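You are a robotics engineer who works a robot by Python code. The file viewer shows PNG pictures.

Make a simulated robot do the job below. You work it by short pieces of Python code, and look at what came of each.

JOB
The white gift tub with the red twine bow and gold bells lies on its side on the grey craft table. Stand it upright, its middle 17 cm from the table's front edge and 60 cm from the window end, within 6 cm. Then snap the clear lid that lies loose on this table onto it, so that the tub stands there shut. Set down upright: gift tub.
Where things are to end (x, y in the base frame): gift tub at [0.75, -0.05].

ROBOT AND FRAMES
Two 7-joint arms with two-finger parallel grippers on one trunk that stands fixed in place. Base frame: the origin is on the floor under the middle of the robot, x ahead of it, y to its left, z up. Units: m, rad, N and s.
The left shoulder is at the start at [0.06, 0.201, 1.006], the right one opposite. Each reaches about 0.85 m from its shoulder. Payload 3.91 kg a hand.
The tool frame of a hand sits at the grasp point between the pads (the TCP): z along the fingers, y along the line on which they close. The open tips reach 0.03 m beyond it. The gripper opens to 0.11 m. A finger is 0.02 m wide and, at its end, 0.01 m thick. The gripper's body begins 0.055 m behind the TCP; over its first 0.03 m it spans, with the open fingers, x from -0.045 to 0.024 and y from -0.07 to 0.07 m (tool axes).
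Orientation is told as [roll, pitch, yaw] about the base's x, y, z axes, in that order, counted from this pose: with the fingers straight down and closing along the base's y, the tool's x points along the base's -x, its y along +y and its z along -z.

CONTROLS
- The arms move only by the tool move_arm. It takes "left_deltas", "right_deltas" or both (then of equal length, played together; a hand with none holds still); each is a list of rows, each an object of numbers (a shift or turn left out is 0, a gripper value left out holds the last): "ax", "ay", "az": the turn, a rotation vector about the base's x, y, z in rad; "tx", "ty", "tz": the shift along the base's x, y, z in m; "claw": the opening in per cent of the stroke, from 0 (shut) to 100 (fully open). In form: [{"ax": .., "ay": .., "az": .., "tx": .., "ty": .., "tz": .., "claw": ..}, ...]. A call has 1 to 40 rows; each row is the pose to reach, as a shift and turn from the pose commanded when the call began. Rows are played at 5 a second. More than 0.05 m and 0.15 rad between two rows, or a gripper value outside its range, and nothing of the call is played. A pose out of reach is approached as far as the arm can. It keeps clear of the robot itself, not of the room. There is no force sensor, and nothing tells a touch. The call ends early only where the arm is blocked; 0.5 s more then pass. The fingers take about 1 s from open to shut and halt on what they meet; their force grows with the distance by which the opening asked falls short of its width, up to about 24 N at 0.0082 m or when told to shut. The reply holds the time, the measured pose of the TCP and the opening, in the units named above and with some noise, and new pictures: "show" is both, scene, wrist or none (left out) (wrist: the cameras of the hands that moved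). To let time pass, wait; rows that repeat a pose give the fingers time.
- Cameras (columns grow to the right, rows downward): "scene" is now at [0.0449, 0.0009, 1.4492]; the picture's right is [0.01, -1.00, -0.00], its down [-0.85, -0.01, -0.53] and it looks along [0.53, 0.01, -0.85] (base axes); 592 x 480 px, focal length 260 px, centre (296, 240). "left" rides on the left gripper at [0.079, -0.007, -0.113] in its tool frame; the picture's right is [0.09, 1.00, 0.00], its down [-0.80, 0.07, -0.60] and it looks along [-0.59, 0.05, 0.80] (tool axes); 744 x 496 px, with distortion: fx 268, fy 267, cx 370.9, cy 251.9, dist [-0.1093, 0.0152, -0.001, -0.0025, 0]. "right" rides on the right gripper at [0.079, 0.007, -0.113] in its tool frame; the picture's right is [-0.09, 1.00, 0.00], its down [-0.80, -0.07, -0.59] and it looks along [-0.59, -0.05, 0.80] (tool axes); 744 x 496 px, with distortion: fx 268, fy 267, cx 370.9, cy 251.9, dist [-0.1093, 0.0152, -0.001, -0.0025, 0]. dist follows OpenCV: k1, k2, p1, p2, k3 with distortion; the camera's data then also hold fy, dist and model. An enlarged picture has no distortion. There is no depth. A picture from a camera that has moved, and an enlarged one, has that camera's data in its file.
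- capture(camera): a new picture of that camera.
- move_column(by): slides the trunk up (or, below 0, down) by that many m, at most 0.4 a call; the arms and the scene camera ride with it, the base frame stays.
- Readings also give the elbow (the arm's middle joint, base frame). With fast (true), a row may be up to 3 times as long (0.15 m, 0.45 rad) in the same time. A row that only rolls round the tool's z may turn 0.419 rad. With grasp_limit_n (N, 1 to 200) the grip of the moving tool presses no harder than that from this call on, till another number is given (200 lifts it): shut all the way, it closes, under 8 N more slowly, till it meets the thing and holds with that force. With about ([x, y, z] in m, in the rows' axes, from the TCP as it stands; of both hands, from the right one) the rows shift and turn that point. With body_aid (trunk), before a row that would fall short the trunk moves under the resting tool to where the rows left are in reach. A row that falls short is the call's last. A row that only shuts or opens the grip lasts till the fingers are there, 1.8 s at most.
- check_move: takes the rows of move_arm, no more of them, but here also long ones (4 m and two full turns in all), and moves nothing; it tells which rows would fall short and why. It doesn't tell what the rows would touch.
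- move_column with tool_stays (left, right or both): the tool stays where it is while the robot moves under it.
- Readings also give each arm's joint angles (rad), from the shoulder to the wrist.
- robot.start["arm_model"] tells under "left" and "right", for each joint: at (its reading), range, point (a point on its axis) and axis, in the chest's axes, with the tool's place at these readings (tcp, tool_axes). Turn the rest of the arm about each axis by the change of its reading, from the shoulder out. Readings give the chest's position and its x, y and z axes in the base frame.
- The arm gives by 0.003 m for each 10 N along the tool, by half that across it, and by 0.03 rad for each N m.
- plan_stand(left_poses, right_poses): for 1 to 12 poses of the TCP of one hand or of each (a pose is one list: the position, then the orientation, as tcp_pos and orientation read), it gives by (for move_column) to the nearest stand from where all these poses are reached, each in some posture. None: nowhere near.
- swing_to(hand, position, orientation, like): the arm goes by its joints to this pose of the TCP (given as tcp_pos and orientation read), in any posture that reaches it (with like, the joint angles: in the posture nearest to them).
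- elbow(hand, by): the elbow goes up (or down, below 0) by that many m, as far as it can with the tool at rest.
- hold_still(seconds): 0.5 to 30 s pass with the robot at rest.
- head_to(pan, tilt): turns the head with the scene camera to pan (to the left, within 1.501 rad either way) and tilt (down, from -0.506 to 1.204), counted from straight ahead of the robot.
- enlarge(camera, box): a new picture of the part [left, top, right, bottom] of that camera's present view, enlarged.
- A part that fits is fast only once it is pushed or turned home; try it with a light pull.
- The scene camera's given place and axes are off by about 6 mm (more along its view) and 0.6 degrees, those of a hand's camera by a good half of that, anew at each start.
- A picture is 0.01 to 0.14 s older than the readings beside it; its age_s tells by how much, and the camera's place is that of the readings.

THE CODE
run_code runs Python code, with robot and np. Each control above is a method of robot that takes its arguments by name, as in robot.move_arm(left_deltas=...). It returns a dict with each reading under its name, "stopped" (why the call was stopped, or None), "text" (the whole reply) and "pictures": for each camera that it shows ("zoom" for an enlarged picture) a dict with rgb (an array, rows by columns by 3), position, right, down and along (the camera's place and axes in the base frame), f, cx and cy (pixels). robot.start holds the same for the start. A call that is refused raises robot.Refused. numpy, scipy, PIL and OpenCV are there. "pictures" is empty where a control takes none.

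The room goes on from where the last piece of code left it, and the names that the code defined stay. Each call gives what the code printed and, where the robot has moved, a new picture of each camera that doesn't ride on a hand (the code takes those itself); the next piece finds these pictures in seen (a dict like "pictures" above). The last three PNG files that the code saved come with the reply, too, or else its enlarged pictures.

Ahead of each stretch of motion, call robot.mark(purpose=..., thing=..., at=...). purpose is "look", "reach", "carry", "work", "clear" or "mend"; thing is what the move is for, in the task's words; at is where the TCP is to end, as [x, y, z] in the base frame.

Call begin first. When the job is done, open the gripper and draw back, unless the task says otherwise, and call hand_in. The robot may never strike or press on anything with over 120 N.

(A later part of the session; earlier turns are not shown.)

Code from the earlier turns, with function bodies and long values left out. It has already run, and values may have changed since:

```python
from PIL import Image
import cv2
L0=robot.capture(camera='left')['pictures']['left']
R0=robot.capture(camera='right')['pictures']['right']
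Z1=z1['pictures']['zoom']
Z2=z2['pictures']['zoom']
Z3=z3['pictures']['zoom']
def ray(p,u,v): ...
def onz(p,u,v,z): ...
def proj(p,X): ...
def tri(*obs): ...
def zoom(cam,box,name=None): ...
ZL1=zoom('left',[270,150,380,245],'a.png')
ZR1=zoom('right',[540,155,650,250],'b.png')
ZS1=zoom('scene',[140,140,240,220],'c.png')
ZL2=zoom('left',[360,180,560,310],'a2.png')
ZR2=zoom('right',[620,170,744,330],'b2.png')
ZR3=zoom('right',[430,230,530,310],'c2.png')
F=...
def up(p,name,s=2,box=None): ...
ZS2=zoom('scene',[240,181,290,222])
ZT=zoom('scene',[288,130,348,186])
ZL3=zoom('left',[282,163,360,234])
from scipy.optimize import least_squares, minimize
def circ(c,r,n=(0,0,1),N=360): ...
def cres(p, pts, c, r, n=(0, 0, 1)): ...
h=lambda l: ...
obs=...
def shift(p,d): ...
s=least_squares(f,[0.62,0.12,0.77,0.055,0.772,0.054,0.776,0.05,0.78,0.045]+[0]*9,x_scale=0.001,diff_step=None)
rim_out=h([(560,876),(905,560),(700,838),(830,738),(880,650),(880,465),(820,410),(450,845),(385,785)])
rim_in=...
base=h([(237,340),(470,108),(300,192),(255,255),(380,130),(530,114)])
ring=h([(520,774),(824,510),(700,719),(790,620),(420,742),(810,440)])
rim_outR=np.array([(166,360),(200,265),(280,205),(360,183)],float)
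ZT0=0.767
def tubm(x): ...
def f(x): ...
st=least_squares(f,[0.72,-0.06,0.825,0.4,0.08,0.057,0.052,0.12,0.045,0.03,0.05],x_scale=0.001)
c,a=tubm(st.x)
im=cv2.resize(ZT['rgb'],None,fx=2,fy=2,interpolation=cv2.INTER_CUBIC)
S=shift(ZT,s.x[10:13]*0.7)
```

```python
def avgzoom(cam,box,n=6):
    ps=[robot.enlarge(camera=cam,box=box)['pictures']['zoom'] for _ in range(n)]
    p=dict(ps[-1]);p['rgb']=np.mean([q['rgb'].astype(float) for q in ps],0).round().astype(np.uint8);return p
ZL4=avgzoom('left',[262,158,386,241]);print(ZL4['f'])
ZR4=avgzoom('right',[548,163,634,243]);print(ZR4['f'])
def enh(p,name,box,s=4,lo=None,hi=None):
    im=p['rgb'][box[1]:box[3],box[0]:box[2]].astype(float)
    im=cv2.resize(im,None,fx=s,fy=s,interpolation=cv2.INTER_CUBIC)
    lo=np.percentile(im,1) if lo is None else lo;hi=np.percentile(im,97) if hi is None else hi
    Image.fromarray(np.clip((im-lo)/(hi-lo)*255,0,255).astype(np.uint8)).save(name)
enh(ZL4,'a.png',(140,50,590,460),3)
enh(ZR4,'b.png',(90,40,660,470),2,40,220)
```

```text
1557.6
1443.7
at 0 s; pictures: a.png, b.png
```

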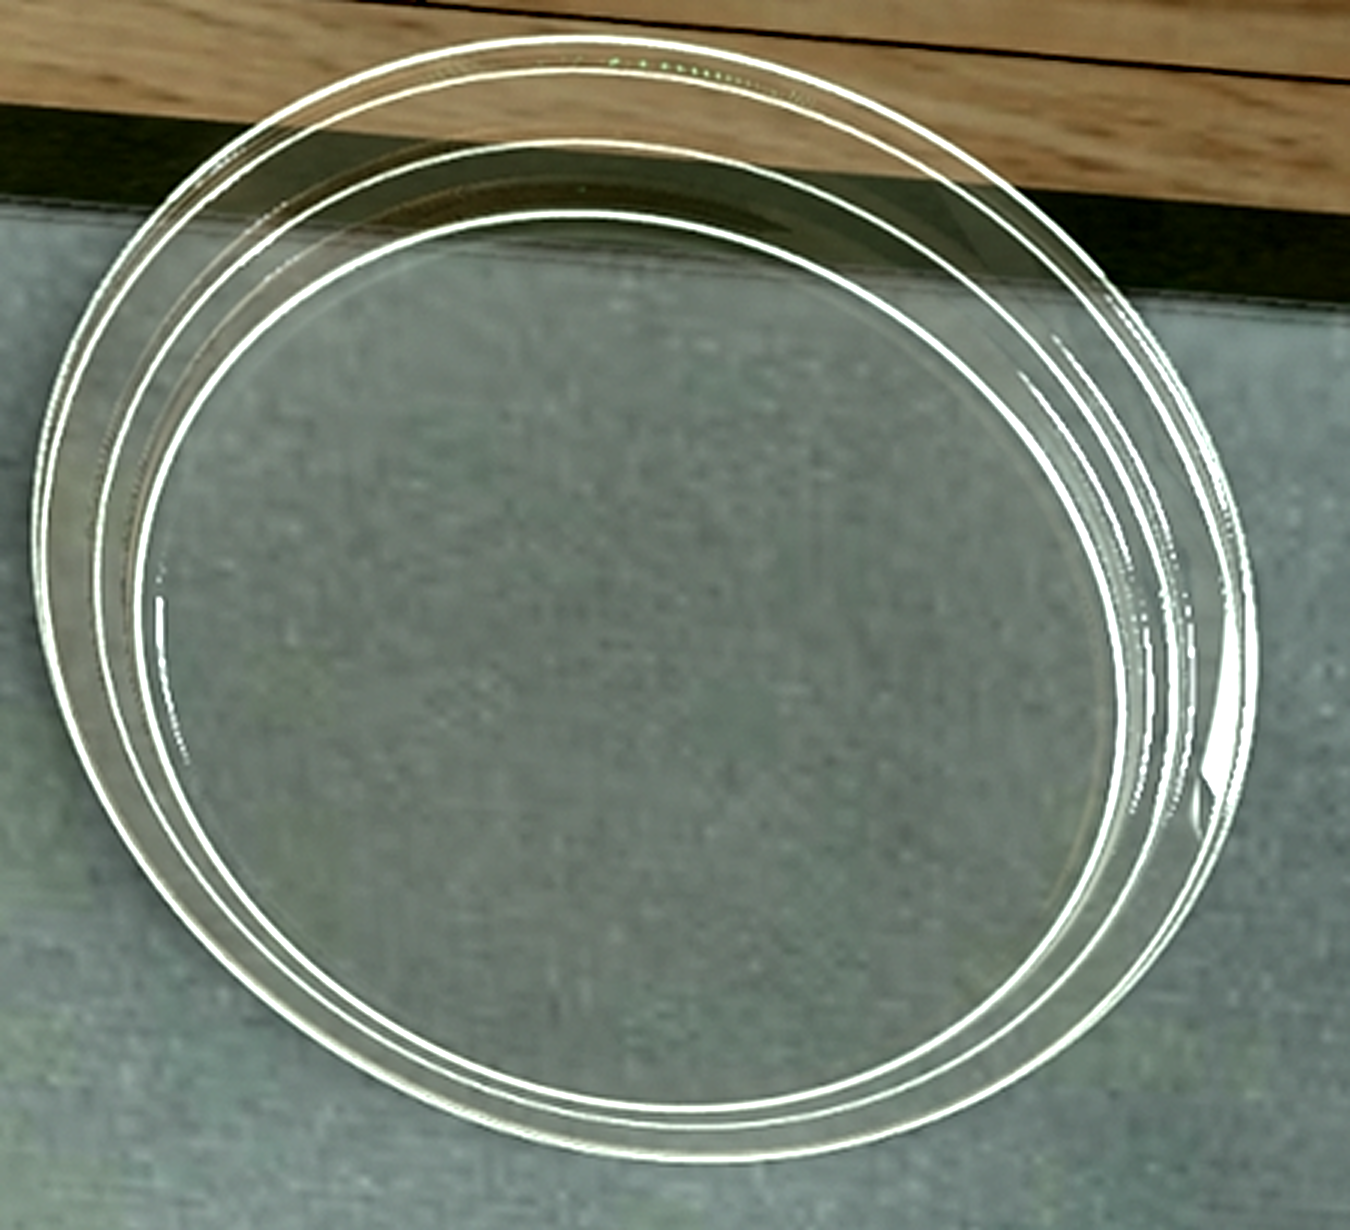

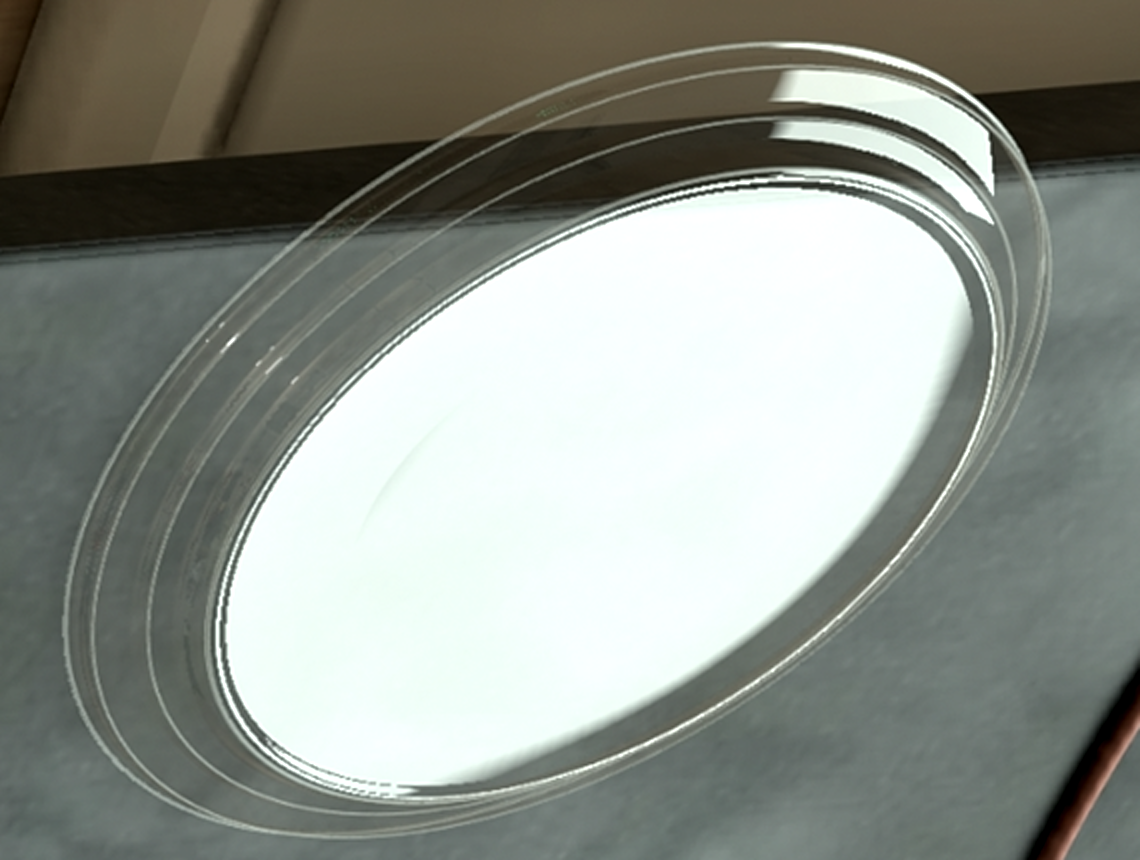

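```python
from scipy.spatial.transform import Rotation as Rot, Slerp
from scipy.interpolate import CubicSpline, PchipInterpolator
RD=np.diag([-1.,1,-1])
def R_of(o): return Rot.from_euler('xyz',o).as_matrix()@RD
def o_of(R): return Rot.from_matrix(R@RD.T).as_euler('xyz')
def rv(v): return Rot.from_rotvec(v).as_matrix()
cmd={hd:[np.array(robot.start[hd+'_tcp_pos']),R_of([0,0,0]),100.] for hd in('left','right')}
last=robot.start
def rows_of(hd,poses):
    p0,R0_,_=cmd[hd];rows=[]
    for p,R,g in poses:
        d=p-p0;w=Rot.from_matrix(R@R0_.T).as_rotvec()
        r=dict(tx=float(d[0]),ty=float(d[1]),tz=float(d[2]),ax=float(w[0]),ay=float(w[1]),az=float(w[2]))
        if g is not None: r['claw']=float(np.clip(g,0,100))
        rows.append(r)
    return rows
def ease(n):
    t=np.arange(1,n+1)/n;return 0.5-0.5*np.cos(np.pi*t)
def path(hd,wps,n,ts=None,start=None,prof=None):
    # smooth path from the commanded pose through waypoints (p,R,g)
    W=[start or cmd[hd]]+list(wps)
    if ts is None:
        d=[max(np.linalg.norm(W[i+1][0]-W[i][0])/0.05,Rot.from_matrix(W[i+1][1]@W[i][1].T).magnitude()/0.15,1e-3) for i in range(len(W)-1)]
        ts=np.r_[0,np.cumsum(d)]/sum(d)
    P=PchipInterpolator(ts,[w[0] for w in W]);S=Slerp(ts,Rot.from_matrix([w[1] for w in W]));G=PchipInterpolator(ts,[w[2] for w in W])
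    u=np.clip(ease(n) if prof is None else prof,0,1)
    return [(P(t),S(t).as_matrix(),float(G(t))) for t in u]
def steps(hd,ps):
    q=[cmd[hd]]+list(ps)
    return max(np.linalg.norm(q[i+1][0]-q[i][0]) for i in range(len(ps))),max(Rot.from_matrix(q[i+1][1]@q[i][1].T).magnitude() for i in range(len(ps)))
def meas(hd,r=None):
    r=r or last;return np.array(r[hd+'_tcp_pos']),R_of(r[hd+'_orientation'])
def go(left=None,right=None,**kw):
    global last
    a={}
    if left: a['left_deltas']=rows_of('left',left)
    if right: a['right_deltas']=rows_of('right',right)
    r=robot.move_arm(**a,**kw);last=r
    for hd,ps in(('left',left),('right',right)):
        if ps:
            cmd[hd]=[ps[-1][0].copy(),ps[-1][1].copy(),ps[-1][2]]
            p,R=meas(hd,r)
            print(hd,'pos',p,'err mm',((p-cmd[hd][0])*1e3).round(1),'rot err',Rot.from_matrix(R@cmd[hd][1].T).as_rotvec().round(3),'gap',r[hd+'_finger_gap'],'q',r[hd+'_joint angles'],'elbow',r[hd+'_elbow'])
    print('t',r['t'],'stopped',r['stopped'],'chest',r['chest position'])
    if r['stopped']: print(r['text'])
    return r
def check(left=None,right=None):
    a={}
    if left: a['left_deltas']=rows_of('left',left)
    if right: a['right_deltas']=rows_of('right',right)
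    r=robot.check_move(**a);print(r['text']);return r
c,a=tubm(st.x)
nl=np.cross([0,0,1],a);nl/=np.linalg.norm(nl);upv=np.cross(a,nl)
print(nl,upv)
Rg=R_of([0,-np.radians(57),0.313+0.07])
Pg=c-0.0535*nl+0.007*upv+0.002*a
Ppre=Pg-0.075*Rg[:,2]
# tub frame: columns a,nl,upv  -> final
def Rfinal(az):
    u=np.array([np.cos(az),np.sin(az),0]);a2=np.array([0,0,-1.]);n2=np.cross(u,a2)
    return np.stack([a2,n2,u],1)@np.stack([a,nl,upv],1).T
for az in(-105,-120,-135):
    M=Rfinal(np.radians(az));Rf=M@Rg;Pf=np.array([0.74,-0.05,0.767+0.1235])+M@(Pg-c)
    print(az,Pf,o_of(Rf),Rot.from_matrix(M).magnitude(),np.linalg.norm(Pf-0.205*Rf[:,2]-[0.06,-0.2,1.006]))
    S=Slerp([0,1],Rot.from_matrix([Rg,Rf]))
    ps=[(Ppre,Rg,36),(Pg,Rg,36),(Pg+[-.02,0,.06],Rg,0)]+[(Pg+[-.02,0,.06]+(Pf+[0,0,.04]-Pg-[-.02,0,.06])*t,S(t).as_matrix(),0) for t in np.linspace(.1,1,10)]+[(Pf,Rf,0)]
    check(right=ps)
print('gun',[onz(Z1,u,v,0.785).round(3) for u,v in((345,212),(260,140),(485,155),(420,195))])
```

```text
[-0.30812198  0.95134686  0.        ] [0.09461546 0.03064403 0.99504214]
-105 [ 0.68651123 -0.04291466  0.8885    ] [ 0.0780899   0.47485615 -1.78988344] 2.4177128531170697 0.5981129851486117
every row is in reach
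-120 [ 0.69016764 -0.02931218  0.8885    ] [ 0.0780899   0.47485615 -2.05168282] 2.603043005455209 0.5841757492699141
every row is in reach
-135 [ 0.69722004 -0.01711953  0.8885    ] [ 0.0780899   0.47485615 -2.31348221] 2.792982225722737 0.5795184548623836
every row is in reach
gun [array([ 0.869, -0.116,  0.785]), array([ 0.949, -0.056,  0.785]), array([ 0.934, -0.224,  0.785]), array([ 0.888, -0.172,  0.785])]
at 0 s; pictures: scene
```

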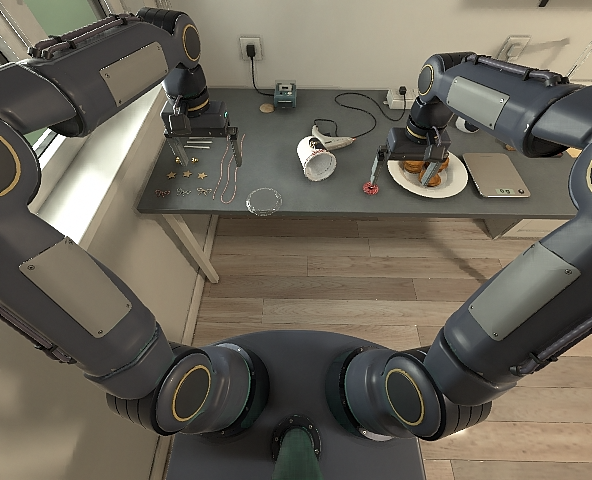

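```python
robot.mark(purpose='reach',thing='gift tub',at=[float(v) for v in Pg])
ps=path('right',[(Ppre,Rg,40)],13)
print(steps('right',ps))
r=go(right=ps)
R1=robot.capture(camera='right')['pictures']['right']
up(R1,'a.png')
```

```text
(np.float64(0.03186296635266615), 0.12779504609715658)
right pos [ 0.6836 -0.1438  0.8714] err mm [-0.3  0.5 -0.2] rot err [-0.003 -0.    -0.003] gap 0.0442 q [0.089, 0.867, 0.093, 1.562, -0.438, -0.197, -0.147] elbow [0.3167, -0.297, 1.2018]
t 4.3 stopped None chest [0.0025, -0.0007, 1.0054]
at 4 s; pictures: scene, a.png
```

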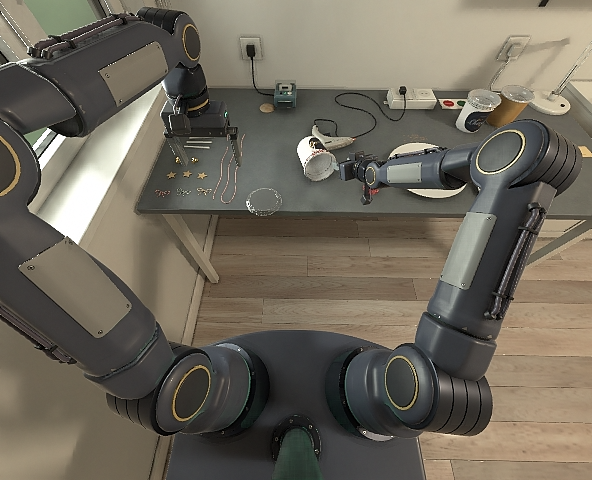

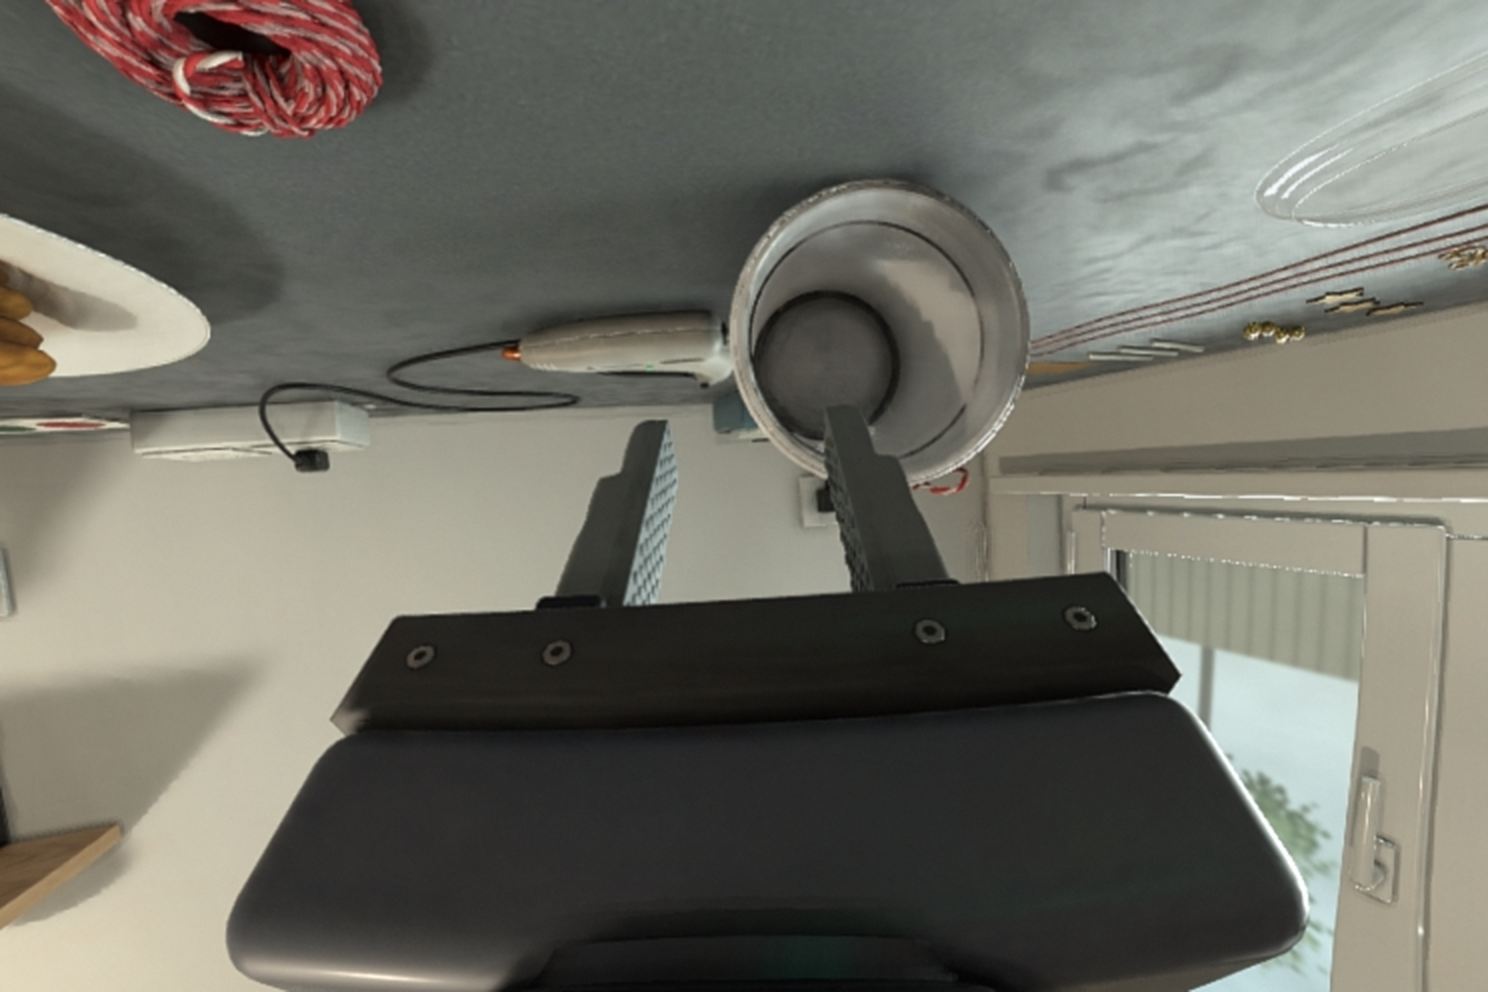

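```python
ZR5=zoom('right',[350,75,530,260]);up(ZR5,'a.png')
ZR6=avgzoom('right',[620,15,744,135],3);up(ZR6,'b.png')
ZS3=zoom('scene',[285,125,385,206]);up(ZS3,'c.png')
print(ZR5['f'],ZR6['f'],ZR5['position'])
```

```text
656.7 825.2 [ 0.5533 -0.19    0.8698]
at 4 s; pictures: a.png, b.png, c.png
```

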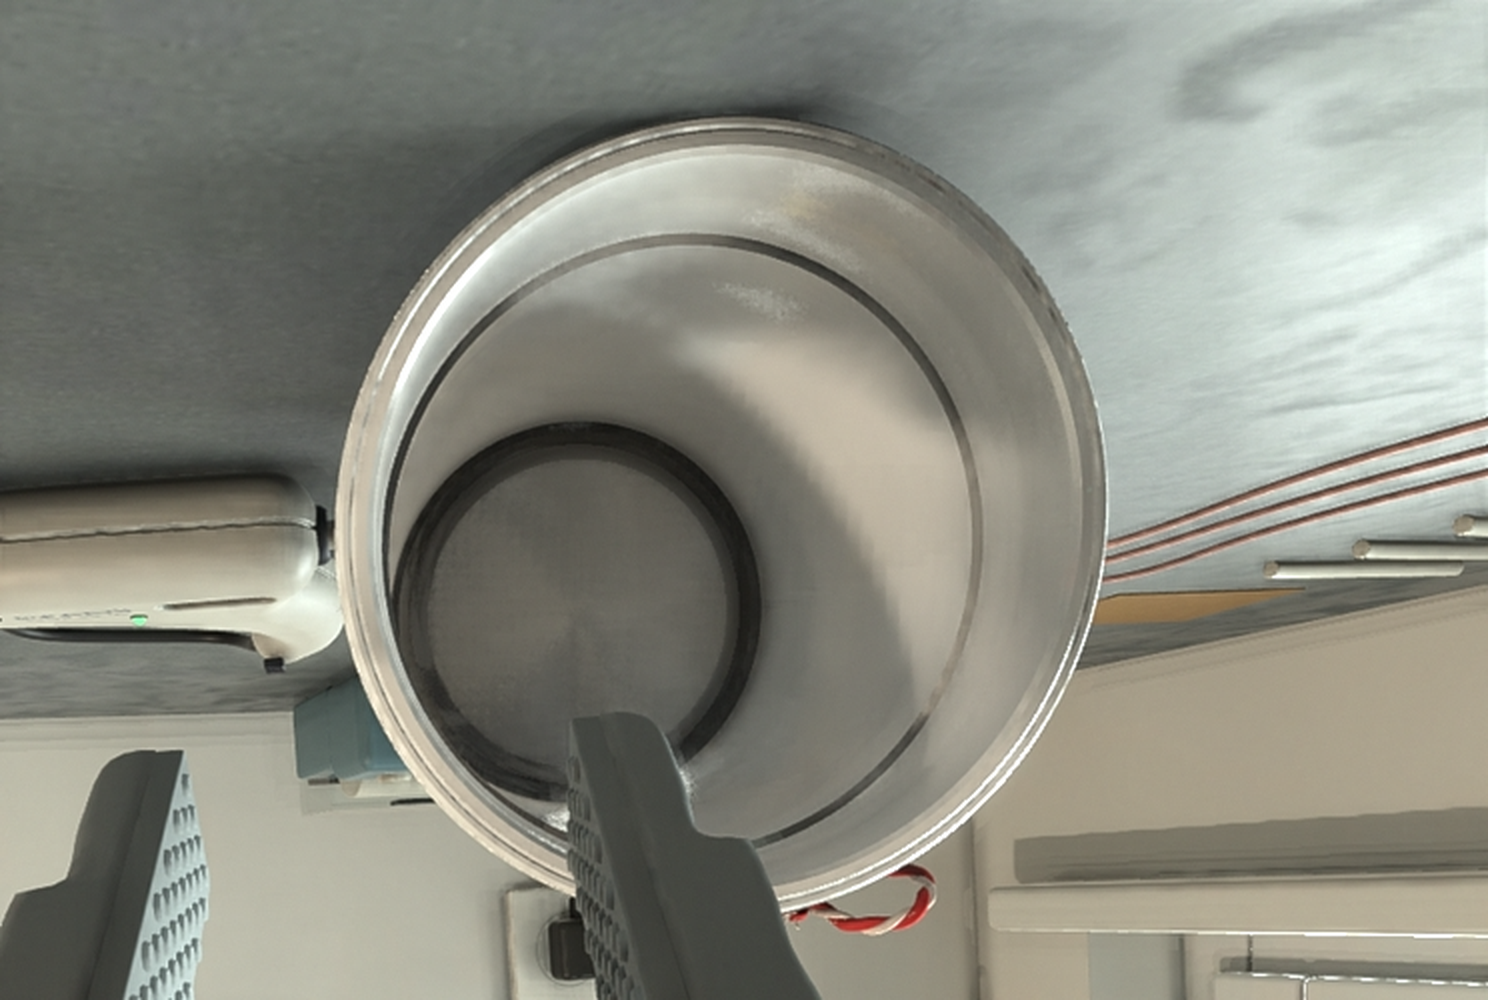

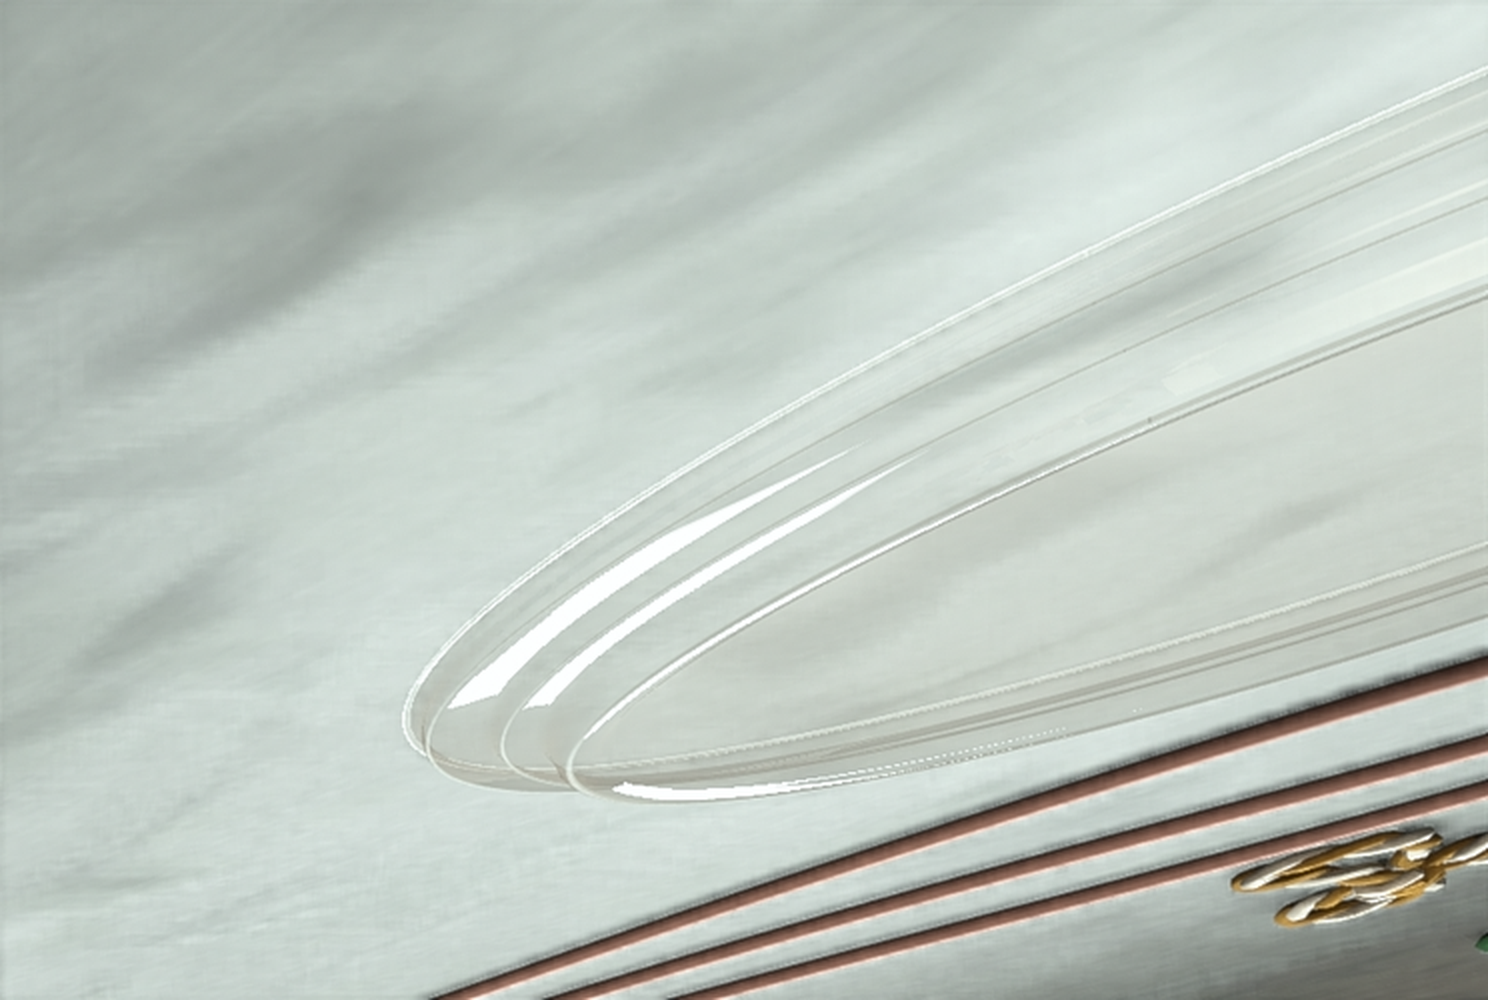

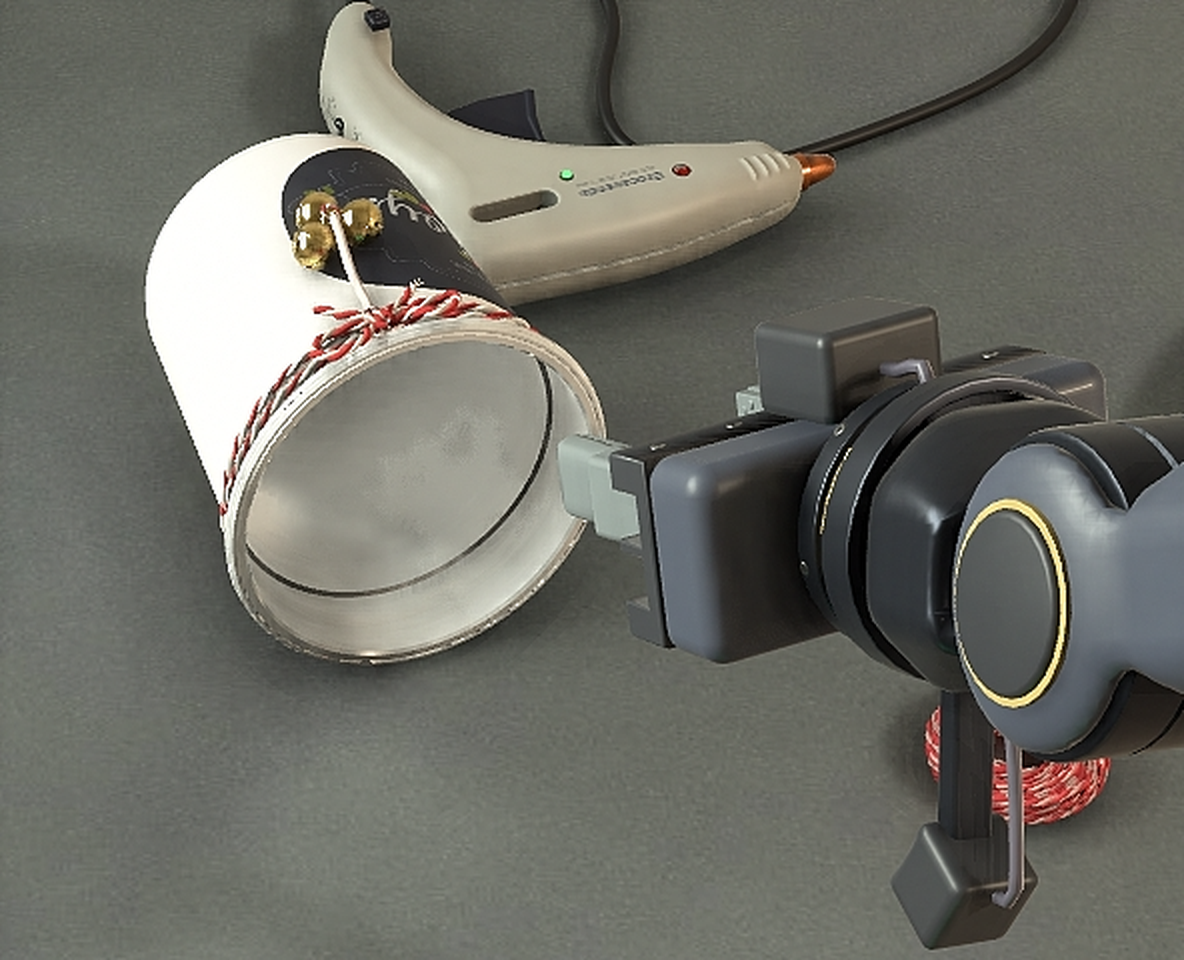

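```python
for p in (ZS1,ZS2,ZS3,ZT,Z1,Z2,Z3): p['cam']='scene'
for p in (L0,ZL1,ZL2,ZL3,ZL4): p['cam']='left'
for p in (R0,ZR1,ZR2,ZR3,ZR4,R1,ZR5,ZR6): p['cam']='right'
CE={'scene':np.zeros(6),'left':np.zeros(6),'right':np.zeros(6)}
def cor(p,ce=None):
    e=(ce or CE)[p['cam']];q=dict(p)
    A=np.stack([p['right'],p['down'],p['along']],1)
    U,_,Vt=np.linalg.svd(A);A=U@Vt
    q['position']=np.array(p['position'])+A@e[:3];B=A@rv(e[3:])
    q['right'],q['down'],q['along']=B[:,0],B[:,1],B[:,2];return q
def lres(p,pts,A,B):
    P=proj(p,np.array([A,B]));t=P[1]-P[0];t/=np.linalg.norm(t);d=pts-P[0];return d[:,0]*t[1]-d[:,1]*t[0]
pr1,Rr1=meas('right',r)
pl0,Rl0=meas('left',robot.start);pr0,Rr0=meas('right',robot.start)
tipobs=[(ZR5,pr1+Rr1@[0.01,-0.0221,0.03],h([(183,751)])[0]),(ZR5,pr1+Rr1@[0.01,0.0221,0.03],h([(570,719)])[0]),
 (ZL1,pl0+Rl0@[0.01,-0.055,0.03],np.array([124,245.])),(ZL2,pl0+Rl0@[0.01,0.055,0.03],np.array([352,128.]))]
for p,X,q in tipobs: print(proj(p,X),q)
print(proj(ZL1,pl0+Rl0@[-0.01,-0.055,0.03]),proj(ZL2,pl0+Rl0@[-0.01,0.055,0.03]),proj(ZR5,pr1+Rr1@[-0.01,-0.0221,0.03])*2)
pk=['star1','star2','star3','cordend','bowY','bowR','bowG'];pz=[0.003,0.003,0.003,0.0015,0.004,0.004,0.004]
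rimR=h([(336,520),(740,117),(1109,500),(500,200),(1000,240),(1000,790),(450,825),(380,350),(860,890)])
riminR=h([(740,153),(1075,500),(480,260),(980,270),(990,745)])
ringR=h([(690,239),(978,550),(850,290),(520,295),(390,510),(860,785)])
lidR6={'A':h([(405,710),(800,404),(1200,203),(550,562)]),'B':h([(428,745),(900,405),(1300,215)]),'C':h([(503,738),(1000,408),(1300,272)]),'D':h([(569,765),(900,548),(1300,360),(700,650)])}
edge=[(ZS2,h([(20,689),(1160,706)])),(ZL3,h([(20,177),(1470,295)])),(ZR1,np.array([(5,197),(735,141)],float)),(ZS1,np.array([(10,413),(580,420)],float)),(ZL2,np.array([(5,35),(700,84)],float)),(ZR2,np.array([(5,79),(735,16)],float))]
def unpack(x):
    ce={'scene':x[0:6],'left':x[6:12],'right':x[12:18]}
    return ce,x[18],x[19:21],x[21:32],x[32:42],x[42:56].reshape(7,2)
def fb(x):
    ce,zt,ed,tb,ld,pp=unpack(x);C=lambda p:cor(p,ce);r=[]
    r+=list(x[0:3]/0.005)+list(x[3:6]/0.007)+list(x[6:9]/0.0025)+list(x[9:12]/0.004)+list(x[12:15]/0.0025)+list(x[15:18]/0.004)
    for k,dz,xy in zip(pk,pz,pp):
        for p,u,v in F[k]: r+=list((proj(C(p),[xy[0],xy[1],zt+dz])[0]-[u,v])/2)
    for p,X,q in tipobs: r+=list((proj(C(p),X)[0]-q)/(p['f']*0.001/0.16))
    for p,pts in edge: r+=list(lres(C(p),pts,[ed[0]+ed[1]*0.0,0.0,zt],[ed[0]+ed[1]*0.4,0.4,zt])/2.5)
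    r.append(ed[1]/0.003)
    c,a=tubm(tb);_,_,cz,yaw,tilt,R,Ri,H,Rb,dr,Rr=tb
    S=C(ZT);Q=C(ZR5)
    r+=list(cres(S,rim_out,c+a*0.003,R,a)/2)+list(cres(S,rim_in,c,Ri,a)/2)+list(cres(S,base,c+a*H,Rb,a)/2)+list(cres(S,ring,c+a*dr,Rr,a)/2)
    r+=list(cres(Q,rimR,c+a*0.003,R,a)/2)+list(cres(Q,ringR,c+a*dr,Rr,a)/2)+list(cres(C(ZR3),rim_outR,c+a*.003,R,a)/4)
    r+=[(cz-0.003*np.sin(tilt)-R*np.cos(tilt)-zt)/0.001,((c+a*H)[2]-Rb*np.cos(tilt)-zt)/0.0015]
    for i,k in enumerate('ABCD'):
        for p,pts in obs[k]+[(ZR6,lidR6[k])]:
            r+=list(cres(C(p),pts,[ld[0],ld[1],zt+ld[2+2*i]],ld[3+2*i])/2)
    r.append((ld[2]-0.0005)/0.0005)
    return np.array(r)
x0=np.r_[np.zeros(18),0.767,0.58,0,st.x,[0.622,0.1216,0,0.06,0.004,0.0584,0.007,0.0527,0.012,0.0474],np.array([tri(*F[k])[0][:2] for k in pk]).ravel()]
sb=least_squares(fb,x0,x_scale=0.001,loss='soft_l1',max_nfev=40)
ce,zt,ed,tb,ld,pp=unpack(sb.x)
np.set_printoptions(suppress=True,linewidth=160)
print({k:v.round(4) for k,v in ce.items()});print('zt',zt,'edge',ed);print('tub',tb.round(4));print('lid',ld.round(4));print(np.sqrt((sb.fun**2).mean()),np.abs(sb.fun).max())
cov=np.linalg.inv(sb.jac.T@sb.jac);print((np.sqrt(np.diag(cov))[18:42]*1e3).round(1))
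print(sb.fun.round(1))
```

```text
[[ 91.46080218 351.47584036]] [ 91.25 375.25]
[[276.43554637 336.27942712]] [284.75 359.25]
[[120.68083004 236.36592553]] [124. 245.]
[[353.24359888 126.44289534]] [352. 128.]
[[140.74291903 389.67127551]] [[321.51665611 223.53090864]] [[209.23357558 845.19573138]]
{'scene': array([-0.0025, -0.0004,  0.0015, -0.0085, -0.0007, -0.0015]), 'left': array([ 0.0001,  0.0001, -0.0027,  0.003 , -0.0027,  0.0046]), 'right': array([-0.    , -0.0062,  0.0015, -0.0048, -0.0039,  0.0015])}
zt 0.7594360759401859 edge [ 0.57963641 -0.0002881 ]
tub [ 0.7234 -0.0711  0.8179  0.3118  0.1142  0.0581  0.0521  0.1259  0.0449  0.0249  0.0496]
lid [0.6196 0.1207 0.0004 0.0604 0.0039 0.0585 0.006  0.0527 0.0112 0.0475]
0.6348964916802959 2.4860046148899926
[1.  0.9 2.3 1.3 1.  0.8 7.2 8.6 0.4 0.4 2.9 1.3 1.2 0.5 0.9 1.1 0.4 0.2 0.5 0.3 0.5 0.2 0.5 0.2]
[-0.5 -0.1  0.3 -1.2 -0.1 -0.2  0.   0.  -1.1  0.7 -0.7  1.2 -0.  -2.5  0.6 -1.2 -1.   0.4 -0.4  0.6  0.2  0.  -0.7  0.1 -0.6  0.1 -0.6 -0.3  0.1  0.5  0.2
  0.7 -0.  -0.3 -0.   0.  -0.  -0.3  0.6  0.2  0.3  0.3  0.1 -0.1  0.1 -0.1  0.1 -0.1  0.4 -0.5  0.3 -0.2  0.5 -0.4 -1.1 -0.3  0.9  0.3 -0.4  0.3  0.1  0.8
  0.1 -0.1  0.1 -2.4 -0.1  0.1 -1.8  1.   0.1  0.4 -0.1  1.   0.4  0.4  0.6 -0.6 -0.5 -1.8 -1.  -1.   1.7 -0.1  0.2  0.5  0.6 -1.  -0.4  0.4 -0.2 -2.  -1.4
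  0.1  0.2 -0.2 -0.3  0.4  0.1  0.2 -0.2  0.2  0.4  0.   0.3  0.1 -0.3  0.3  1.   0.2 -1.3  0.7  0.5 -0.3 -0.3  0.2  0.1 -0.5  0.3 -0.1 -0.6  0.2  0.5  0.4
  0.2  0.4 -0.4  0.2  0.2 -0.  -1.3  0.3  0.3  0.3  0.2 -0.3 -0.5 -0.   0.   0.  -0.5 -0.2  0.1  0.3 -0.4  0.   0.7  0.2 -0.9 -0.8 -0.2  0.2  0.4 -0.  -0.2
 -0.2  0.2 -0.4  0.5  0.7  0.1 -0.4 -0.6  0.1  0.2 -0.2 -0.3 -0.1 -0.5  0.5 -0.2 -0.3 -0.3  0.   1.1  1.2  0.   1.4 -0.7  1.9 -1.1  0.4 -0.1]
at 4 s; pictures: none, as the robot has not moved
```

```python
CE={k:v.copy() for k,v in ce.items()};ZTAB=0.760
c,a=tubm(tb);nl=np.cross([0,0,1],a);nl/=np.linalg.norm(nl);upv=np.cross(a,nl)
Pg=c-0.0538*nl+0.007*upv+0.003*a
print(Pg)
robot.mark(purpose='reach',thing='gift tub',at=[float(v) for v in Pg])
ps=path('right',[(Pg,Rg,30)],7)+[(Pg,Rg,0)]
r=go(right=ps)
R2=robot.capture(camera='right')['pictures']['right'];R2['cam']='right'
up(R2,'a.png')
ZS4=zoom('scene',[285,125,365,190]);ZS4['cam']='scene';up(ZS4,'b.png')
```

```text
[ 0.74347695 -0.12115569  0.82446575]
right pos [ 0.7412 -0.1202  0.8243] err mm [-2.3  1.  -0.2] rot err [-0.003 -0.003  0.   ] gap 0.0095 q [0.086, 1.105, 0.127, 1.265, -0.464, -0.131, -0.152] elbow [0.362, -0.2767, 1.1421]
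t 6.8 stopped None chest [0.0026, -0.0006, 1.0054]
at 7 s; pictures: scene, a.png, b.png
```

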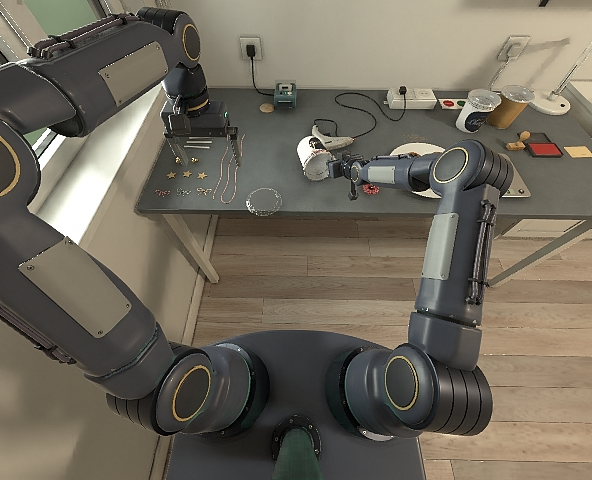

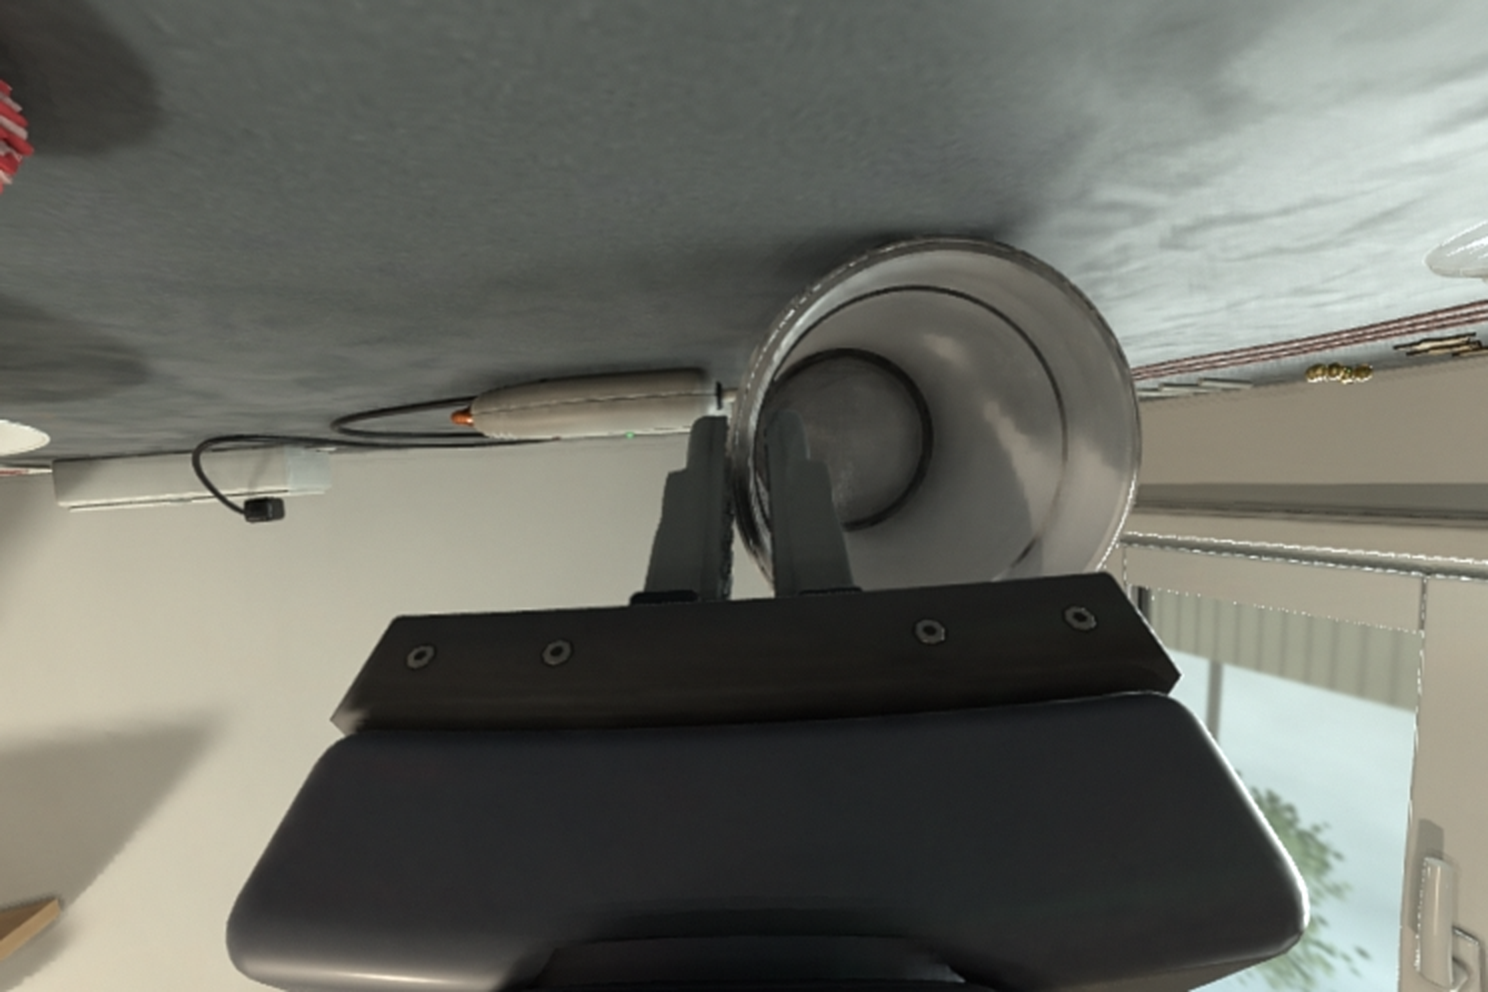

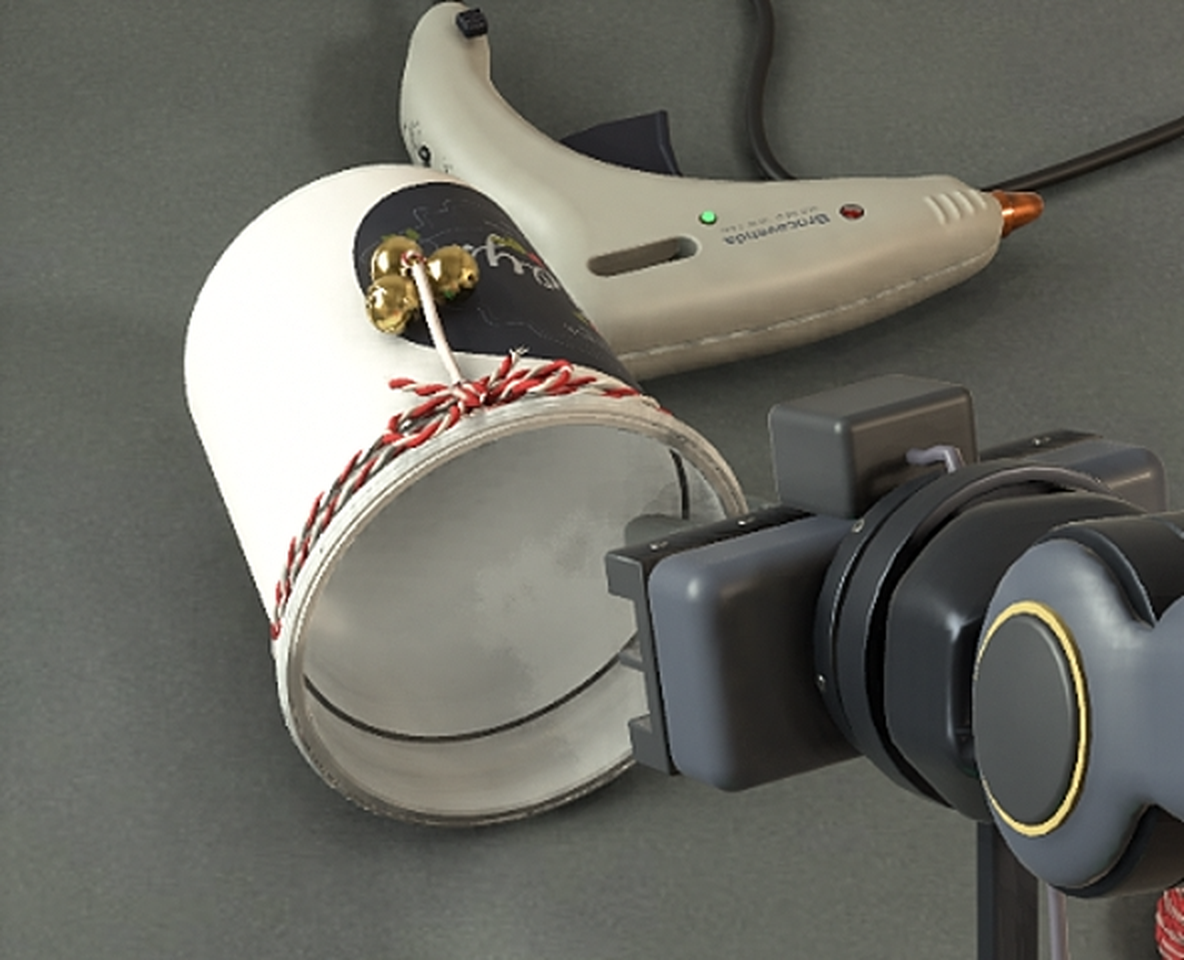

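```python
pm,Rm=meas('right')
RT,HT,RB=tb[5],tb[7],tb[8]
c_t=Rg.T@(c-Pg);a_t=Rg.T@a   # tub in tool frame
def tubpts(P,R,ct=None,at=None):
    ct=c_t if ct is None else ct;at=a_t if at is None else at
    cc=P+R@ct;aa=R@at
    return np.vstack([circ(cc,RT,aa,36),circ(cc+aa*HT,RB,aa,36)])
TGT=np.array([0.745,-0.05])
M=Rfinal(np.radians(-105));Rf=M@Rg
Pf=np.r_[TGT,ZTAB+HT]-Rf@c_t
Ph=Pf+[0,0,0.02]
N=27;u=ease(N)
sm=lambda t:np.clip(t,0,1)**2*(3-2*np.clip(t,0,1))
t=np.arange(1,N+1)/N
rho=np.clip((t-0.08)/0.92,0,1)
# trapezoid-like speed profile
v=np.minimum(np.minimum(rho/0.2,(1-rho)/0.2+0.08),1).clip(0);rho=np.cumsum(v)/v.sum()
S=Slerp([0,1],Rot.from_matrix([Rg,Rf]))
ps=[]
for ti,ri in zip(t,rho):
    R=S(min(ri,1)).as_matrix()
    P=Pg+(Ph-Pg)*ri
    P[2]=PchipInterpolator([0,0.06,0.3,0.62,1],[Pg[2],Pg[2]+0.008,Pg[2]+0.072,Ph[2]+0.018,Ph[2]])(ti)
    ps.append((P,R,0))
    X=tubpts(P,R);cam=P+R@[0.079,0.007,-0.113]
    print(round(ti,2),P.round(3),'low',round(X[:,2].min()-ZTAB,3),'xmax',X[:,0].max().round(3),'cam',cam.round(3),'wrist',(P-0.205*R[:,2]).round(3))
print(steps('right',ps));check(right=ps)
psl=ps
```

```text
0.04 [ 0.743 -0.121  0.829] low 0.003 xmax 0.857 cam [ 0.613 -0.166  0.824] wrist [ 0.584 -0.185  0.941]
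0.07 [ 0.743 -0.121  0.835] low 0.009 xmax 0.857 cam [ 0.613 -0.166  0.83 ] wrist [ 0.584 -0.185  0.947]
0.11 [ 0.743 -0.121  0.844] low 0.018 xmax 0.857 cam [ 0.612 -0.164  0.84 ] wrist [ 0.584 -0.184  0.957]
0.15 [ 0.742 -0.119  0.855] low 0.029 xmax 0.858 cam [ 0.61  -0.158  0.854] wrist [ 0.584 -0.18   0.97 ]
0.19 [ 0.741 -0.117  0.868] low 0.041 xmax 0.858 cam [ 0.606 -0.149  0.869] wrist [ 0.583 -0.174  0.986]
0.22 [ 0.739 -0.114  0.879] low 0.051 xmax 0.86 cam [ 0.603 -0.138  0.886] wrist [ 0.584 -0.166  1.003]
0.26 [ 0.736 -0.11   0.889] low 0.059 xmax 0.862 cam [ 0.599 -0.124  0.903] wrist [ 0.585 -0.157  1.019]
0.3 [ 0.734 -0.106  0.896] low 0.063 xmax 0.864 cam [ 0.597 -0.11   0.918] wrist [ 0.586 -0.149  1.032]
0.33 [ 0.731 -0.102  0.9  ] low 0.064 xmax 0.867 cam [ 0.596 -0.096  0.931] wrist [ 0.589 -0.141  1.043]
0.37 [ 0.728 -0.099  0.905] low 0.065 xmax 0.869 cam [ 0.597 -0.083  0.944] wrist [ 0.592 -0.134  1.054]
0.41 [ 0.726 -0.095  0.909] low 0.065 xmax 0.87 cam [ 0.599 -0.071  0.957] wrist [ 0.596 -0.128  1.064]
0.44 [ 0.723 -0.091  0.912] low 0.065 xmax 0.87 cam [ 0.602 -0.06   0.97 ] wrist [ 0.601 -0.123  1.073]
0.48 [ 0.721 -0.087  0.915] low 0.064 xmax 0.869 cam [ 0.606 -0.05   0.982] wrist [ 0.606 -0.119  1.082]
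0.52 [ 0.718 -0.083  0.918] low 0.062 xmax 0.868 cam [ 0.611 -0.041  0.994] wrist [ 0.611 -0.115  1.089]
0.56 [ 0.715 -0.079  0.92 ] low 0.06 xmax 0.865 cam [ 0.617 -0.033  1.004] wrist [ 0.616 -0.113  1.096]
0.59 [ 0.713 -0.075  0.921] low 0.057 xmax 0.86 cam [ 0.624 -0.026  1.014] wrist [ 0.622 -0.112  1.101]
0.63 [ 0.71  -0.071  0.921] low 0.053 xmax 0.855 cam [ 0.631 -0.021  1.022] wrist [ 0.627 -0.111  1.104]
0.67 [ 0.708 -0.068  0.921] low 0.049 xmax 0.849 cam [ 0.64  -0.017  1.03 ] wrist [ 0.632 -0.111  1.106]
0.7 [ 0.705 -0.064  0.92 ] low 0.046 xmax 0.842 cam [ 0.648 -0.015  1.036] wrist [ 0.637 -0.112  1.108]
0.74 [ 0.703 -0.06   0.92 ] low 0.042 xmax 0.833 cam [ 0.657 -0.014  1.041] wrist [ 0.642 -0.114  1.108]
0.78 [ 0.7   -0.056  0.919] low 0.039 xmax 0.825 cam [ 0.666 -0.014  1.045] wrist [ 0.646 -0.116  1.107]
0.81 [ 0.697 -0.052  0.917] low 0.036 xmax 0.815 cam [ 0.674 -0.015  1.048] wrist [ 0.65  -0.119  1.105]
0.85 [ 0.695 -0.049  0.915] low 0.033 xmax 0.807 cam [ 0.682 -0.017  1.049] wrist [ 0.652 -0.122  1.102]
0.89 [ 0.693 -0.046  0.913] low 0.03 xmax 0.805 cam [ 0.687 -0.019  1.048] wrist [ 0.654 -0.125  1.098]
0.93 [ 0.692 -0.044  0.91 ] low 0.027 xmax 0.804 cam [ 0.691 -0.021  1.046] wrist [ 0.655 -0.127  1.094]
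0.96 [ 0.691 -0.043  0.907] low 0.024 xmax 0.803 cam [ 0.693 -0.022  1.043] wrist [ 0.656 -0.128  1.09 ]
1.0 [ 0.691 -0.043  0.903] low 0.02 xmax 0.803 cam [ 0.694 -0.022  1.039] wrist [ 0.656 -0.128  1.086]
(np.float64(0.012383722078145379), 0.1189723794842428)
every row is in reach
at 7 s; pictures: scene
```

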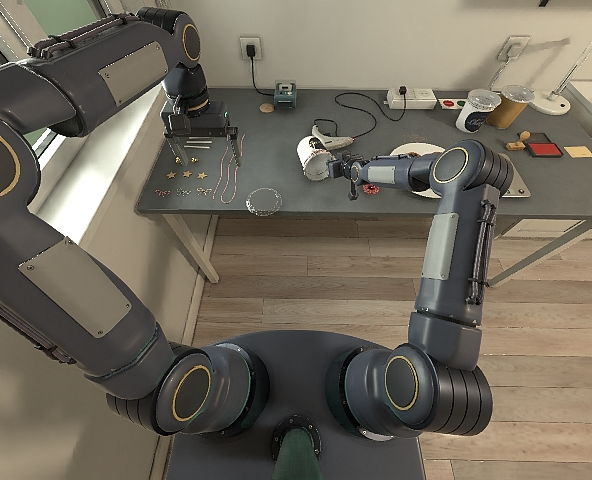

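```python
robot.mark(purpose='carry',thing='gift tub',at=[float(v) for v in Pf])
r=go(right=psl)
def cap(cam,name=None):
    p=robot.capture(camera=cam)['pictures'][cam];p['cam']=cam
    if name: up(p,name)
    return p
def zm(cam,box,name=None,n=1):
    p=avgzoom(cam,box,n);p['cam']=cam
    if name: up(p,name)
    return p
R3=cap('right','a.png')
ZS5=zm('scene',[265,105,365,186],'b.png')
```

```text
right pos [ 0.6903 -0.0426  0.9024] err mm [-0.9  0.2 -0.5] rot err [-0.001  0.004  0.001] gap 0.0086 q [-0.316, 1.15, -0.438, 0.766, 0.508, 1.114, 1.747] elbow [0.3525, -0.159, 1.1692]
t 12.7 stopped None chest [0.0023, -0.0001, 1.0044]
at 13 s; pictures: scene, a.png, b.png
```

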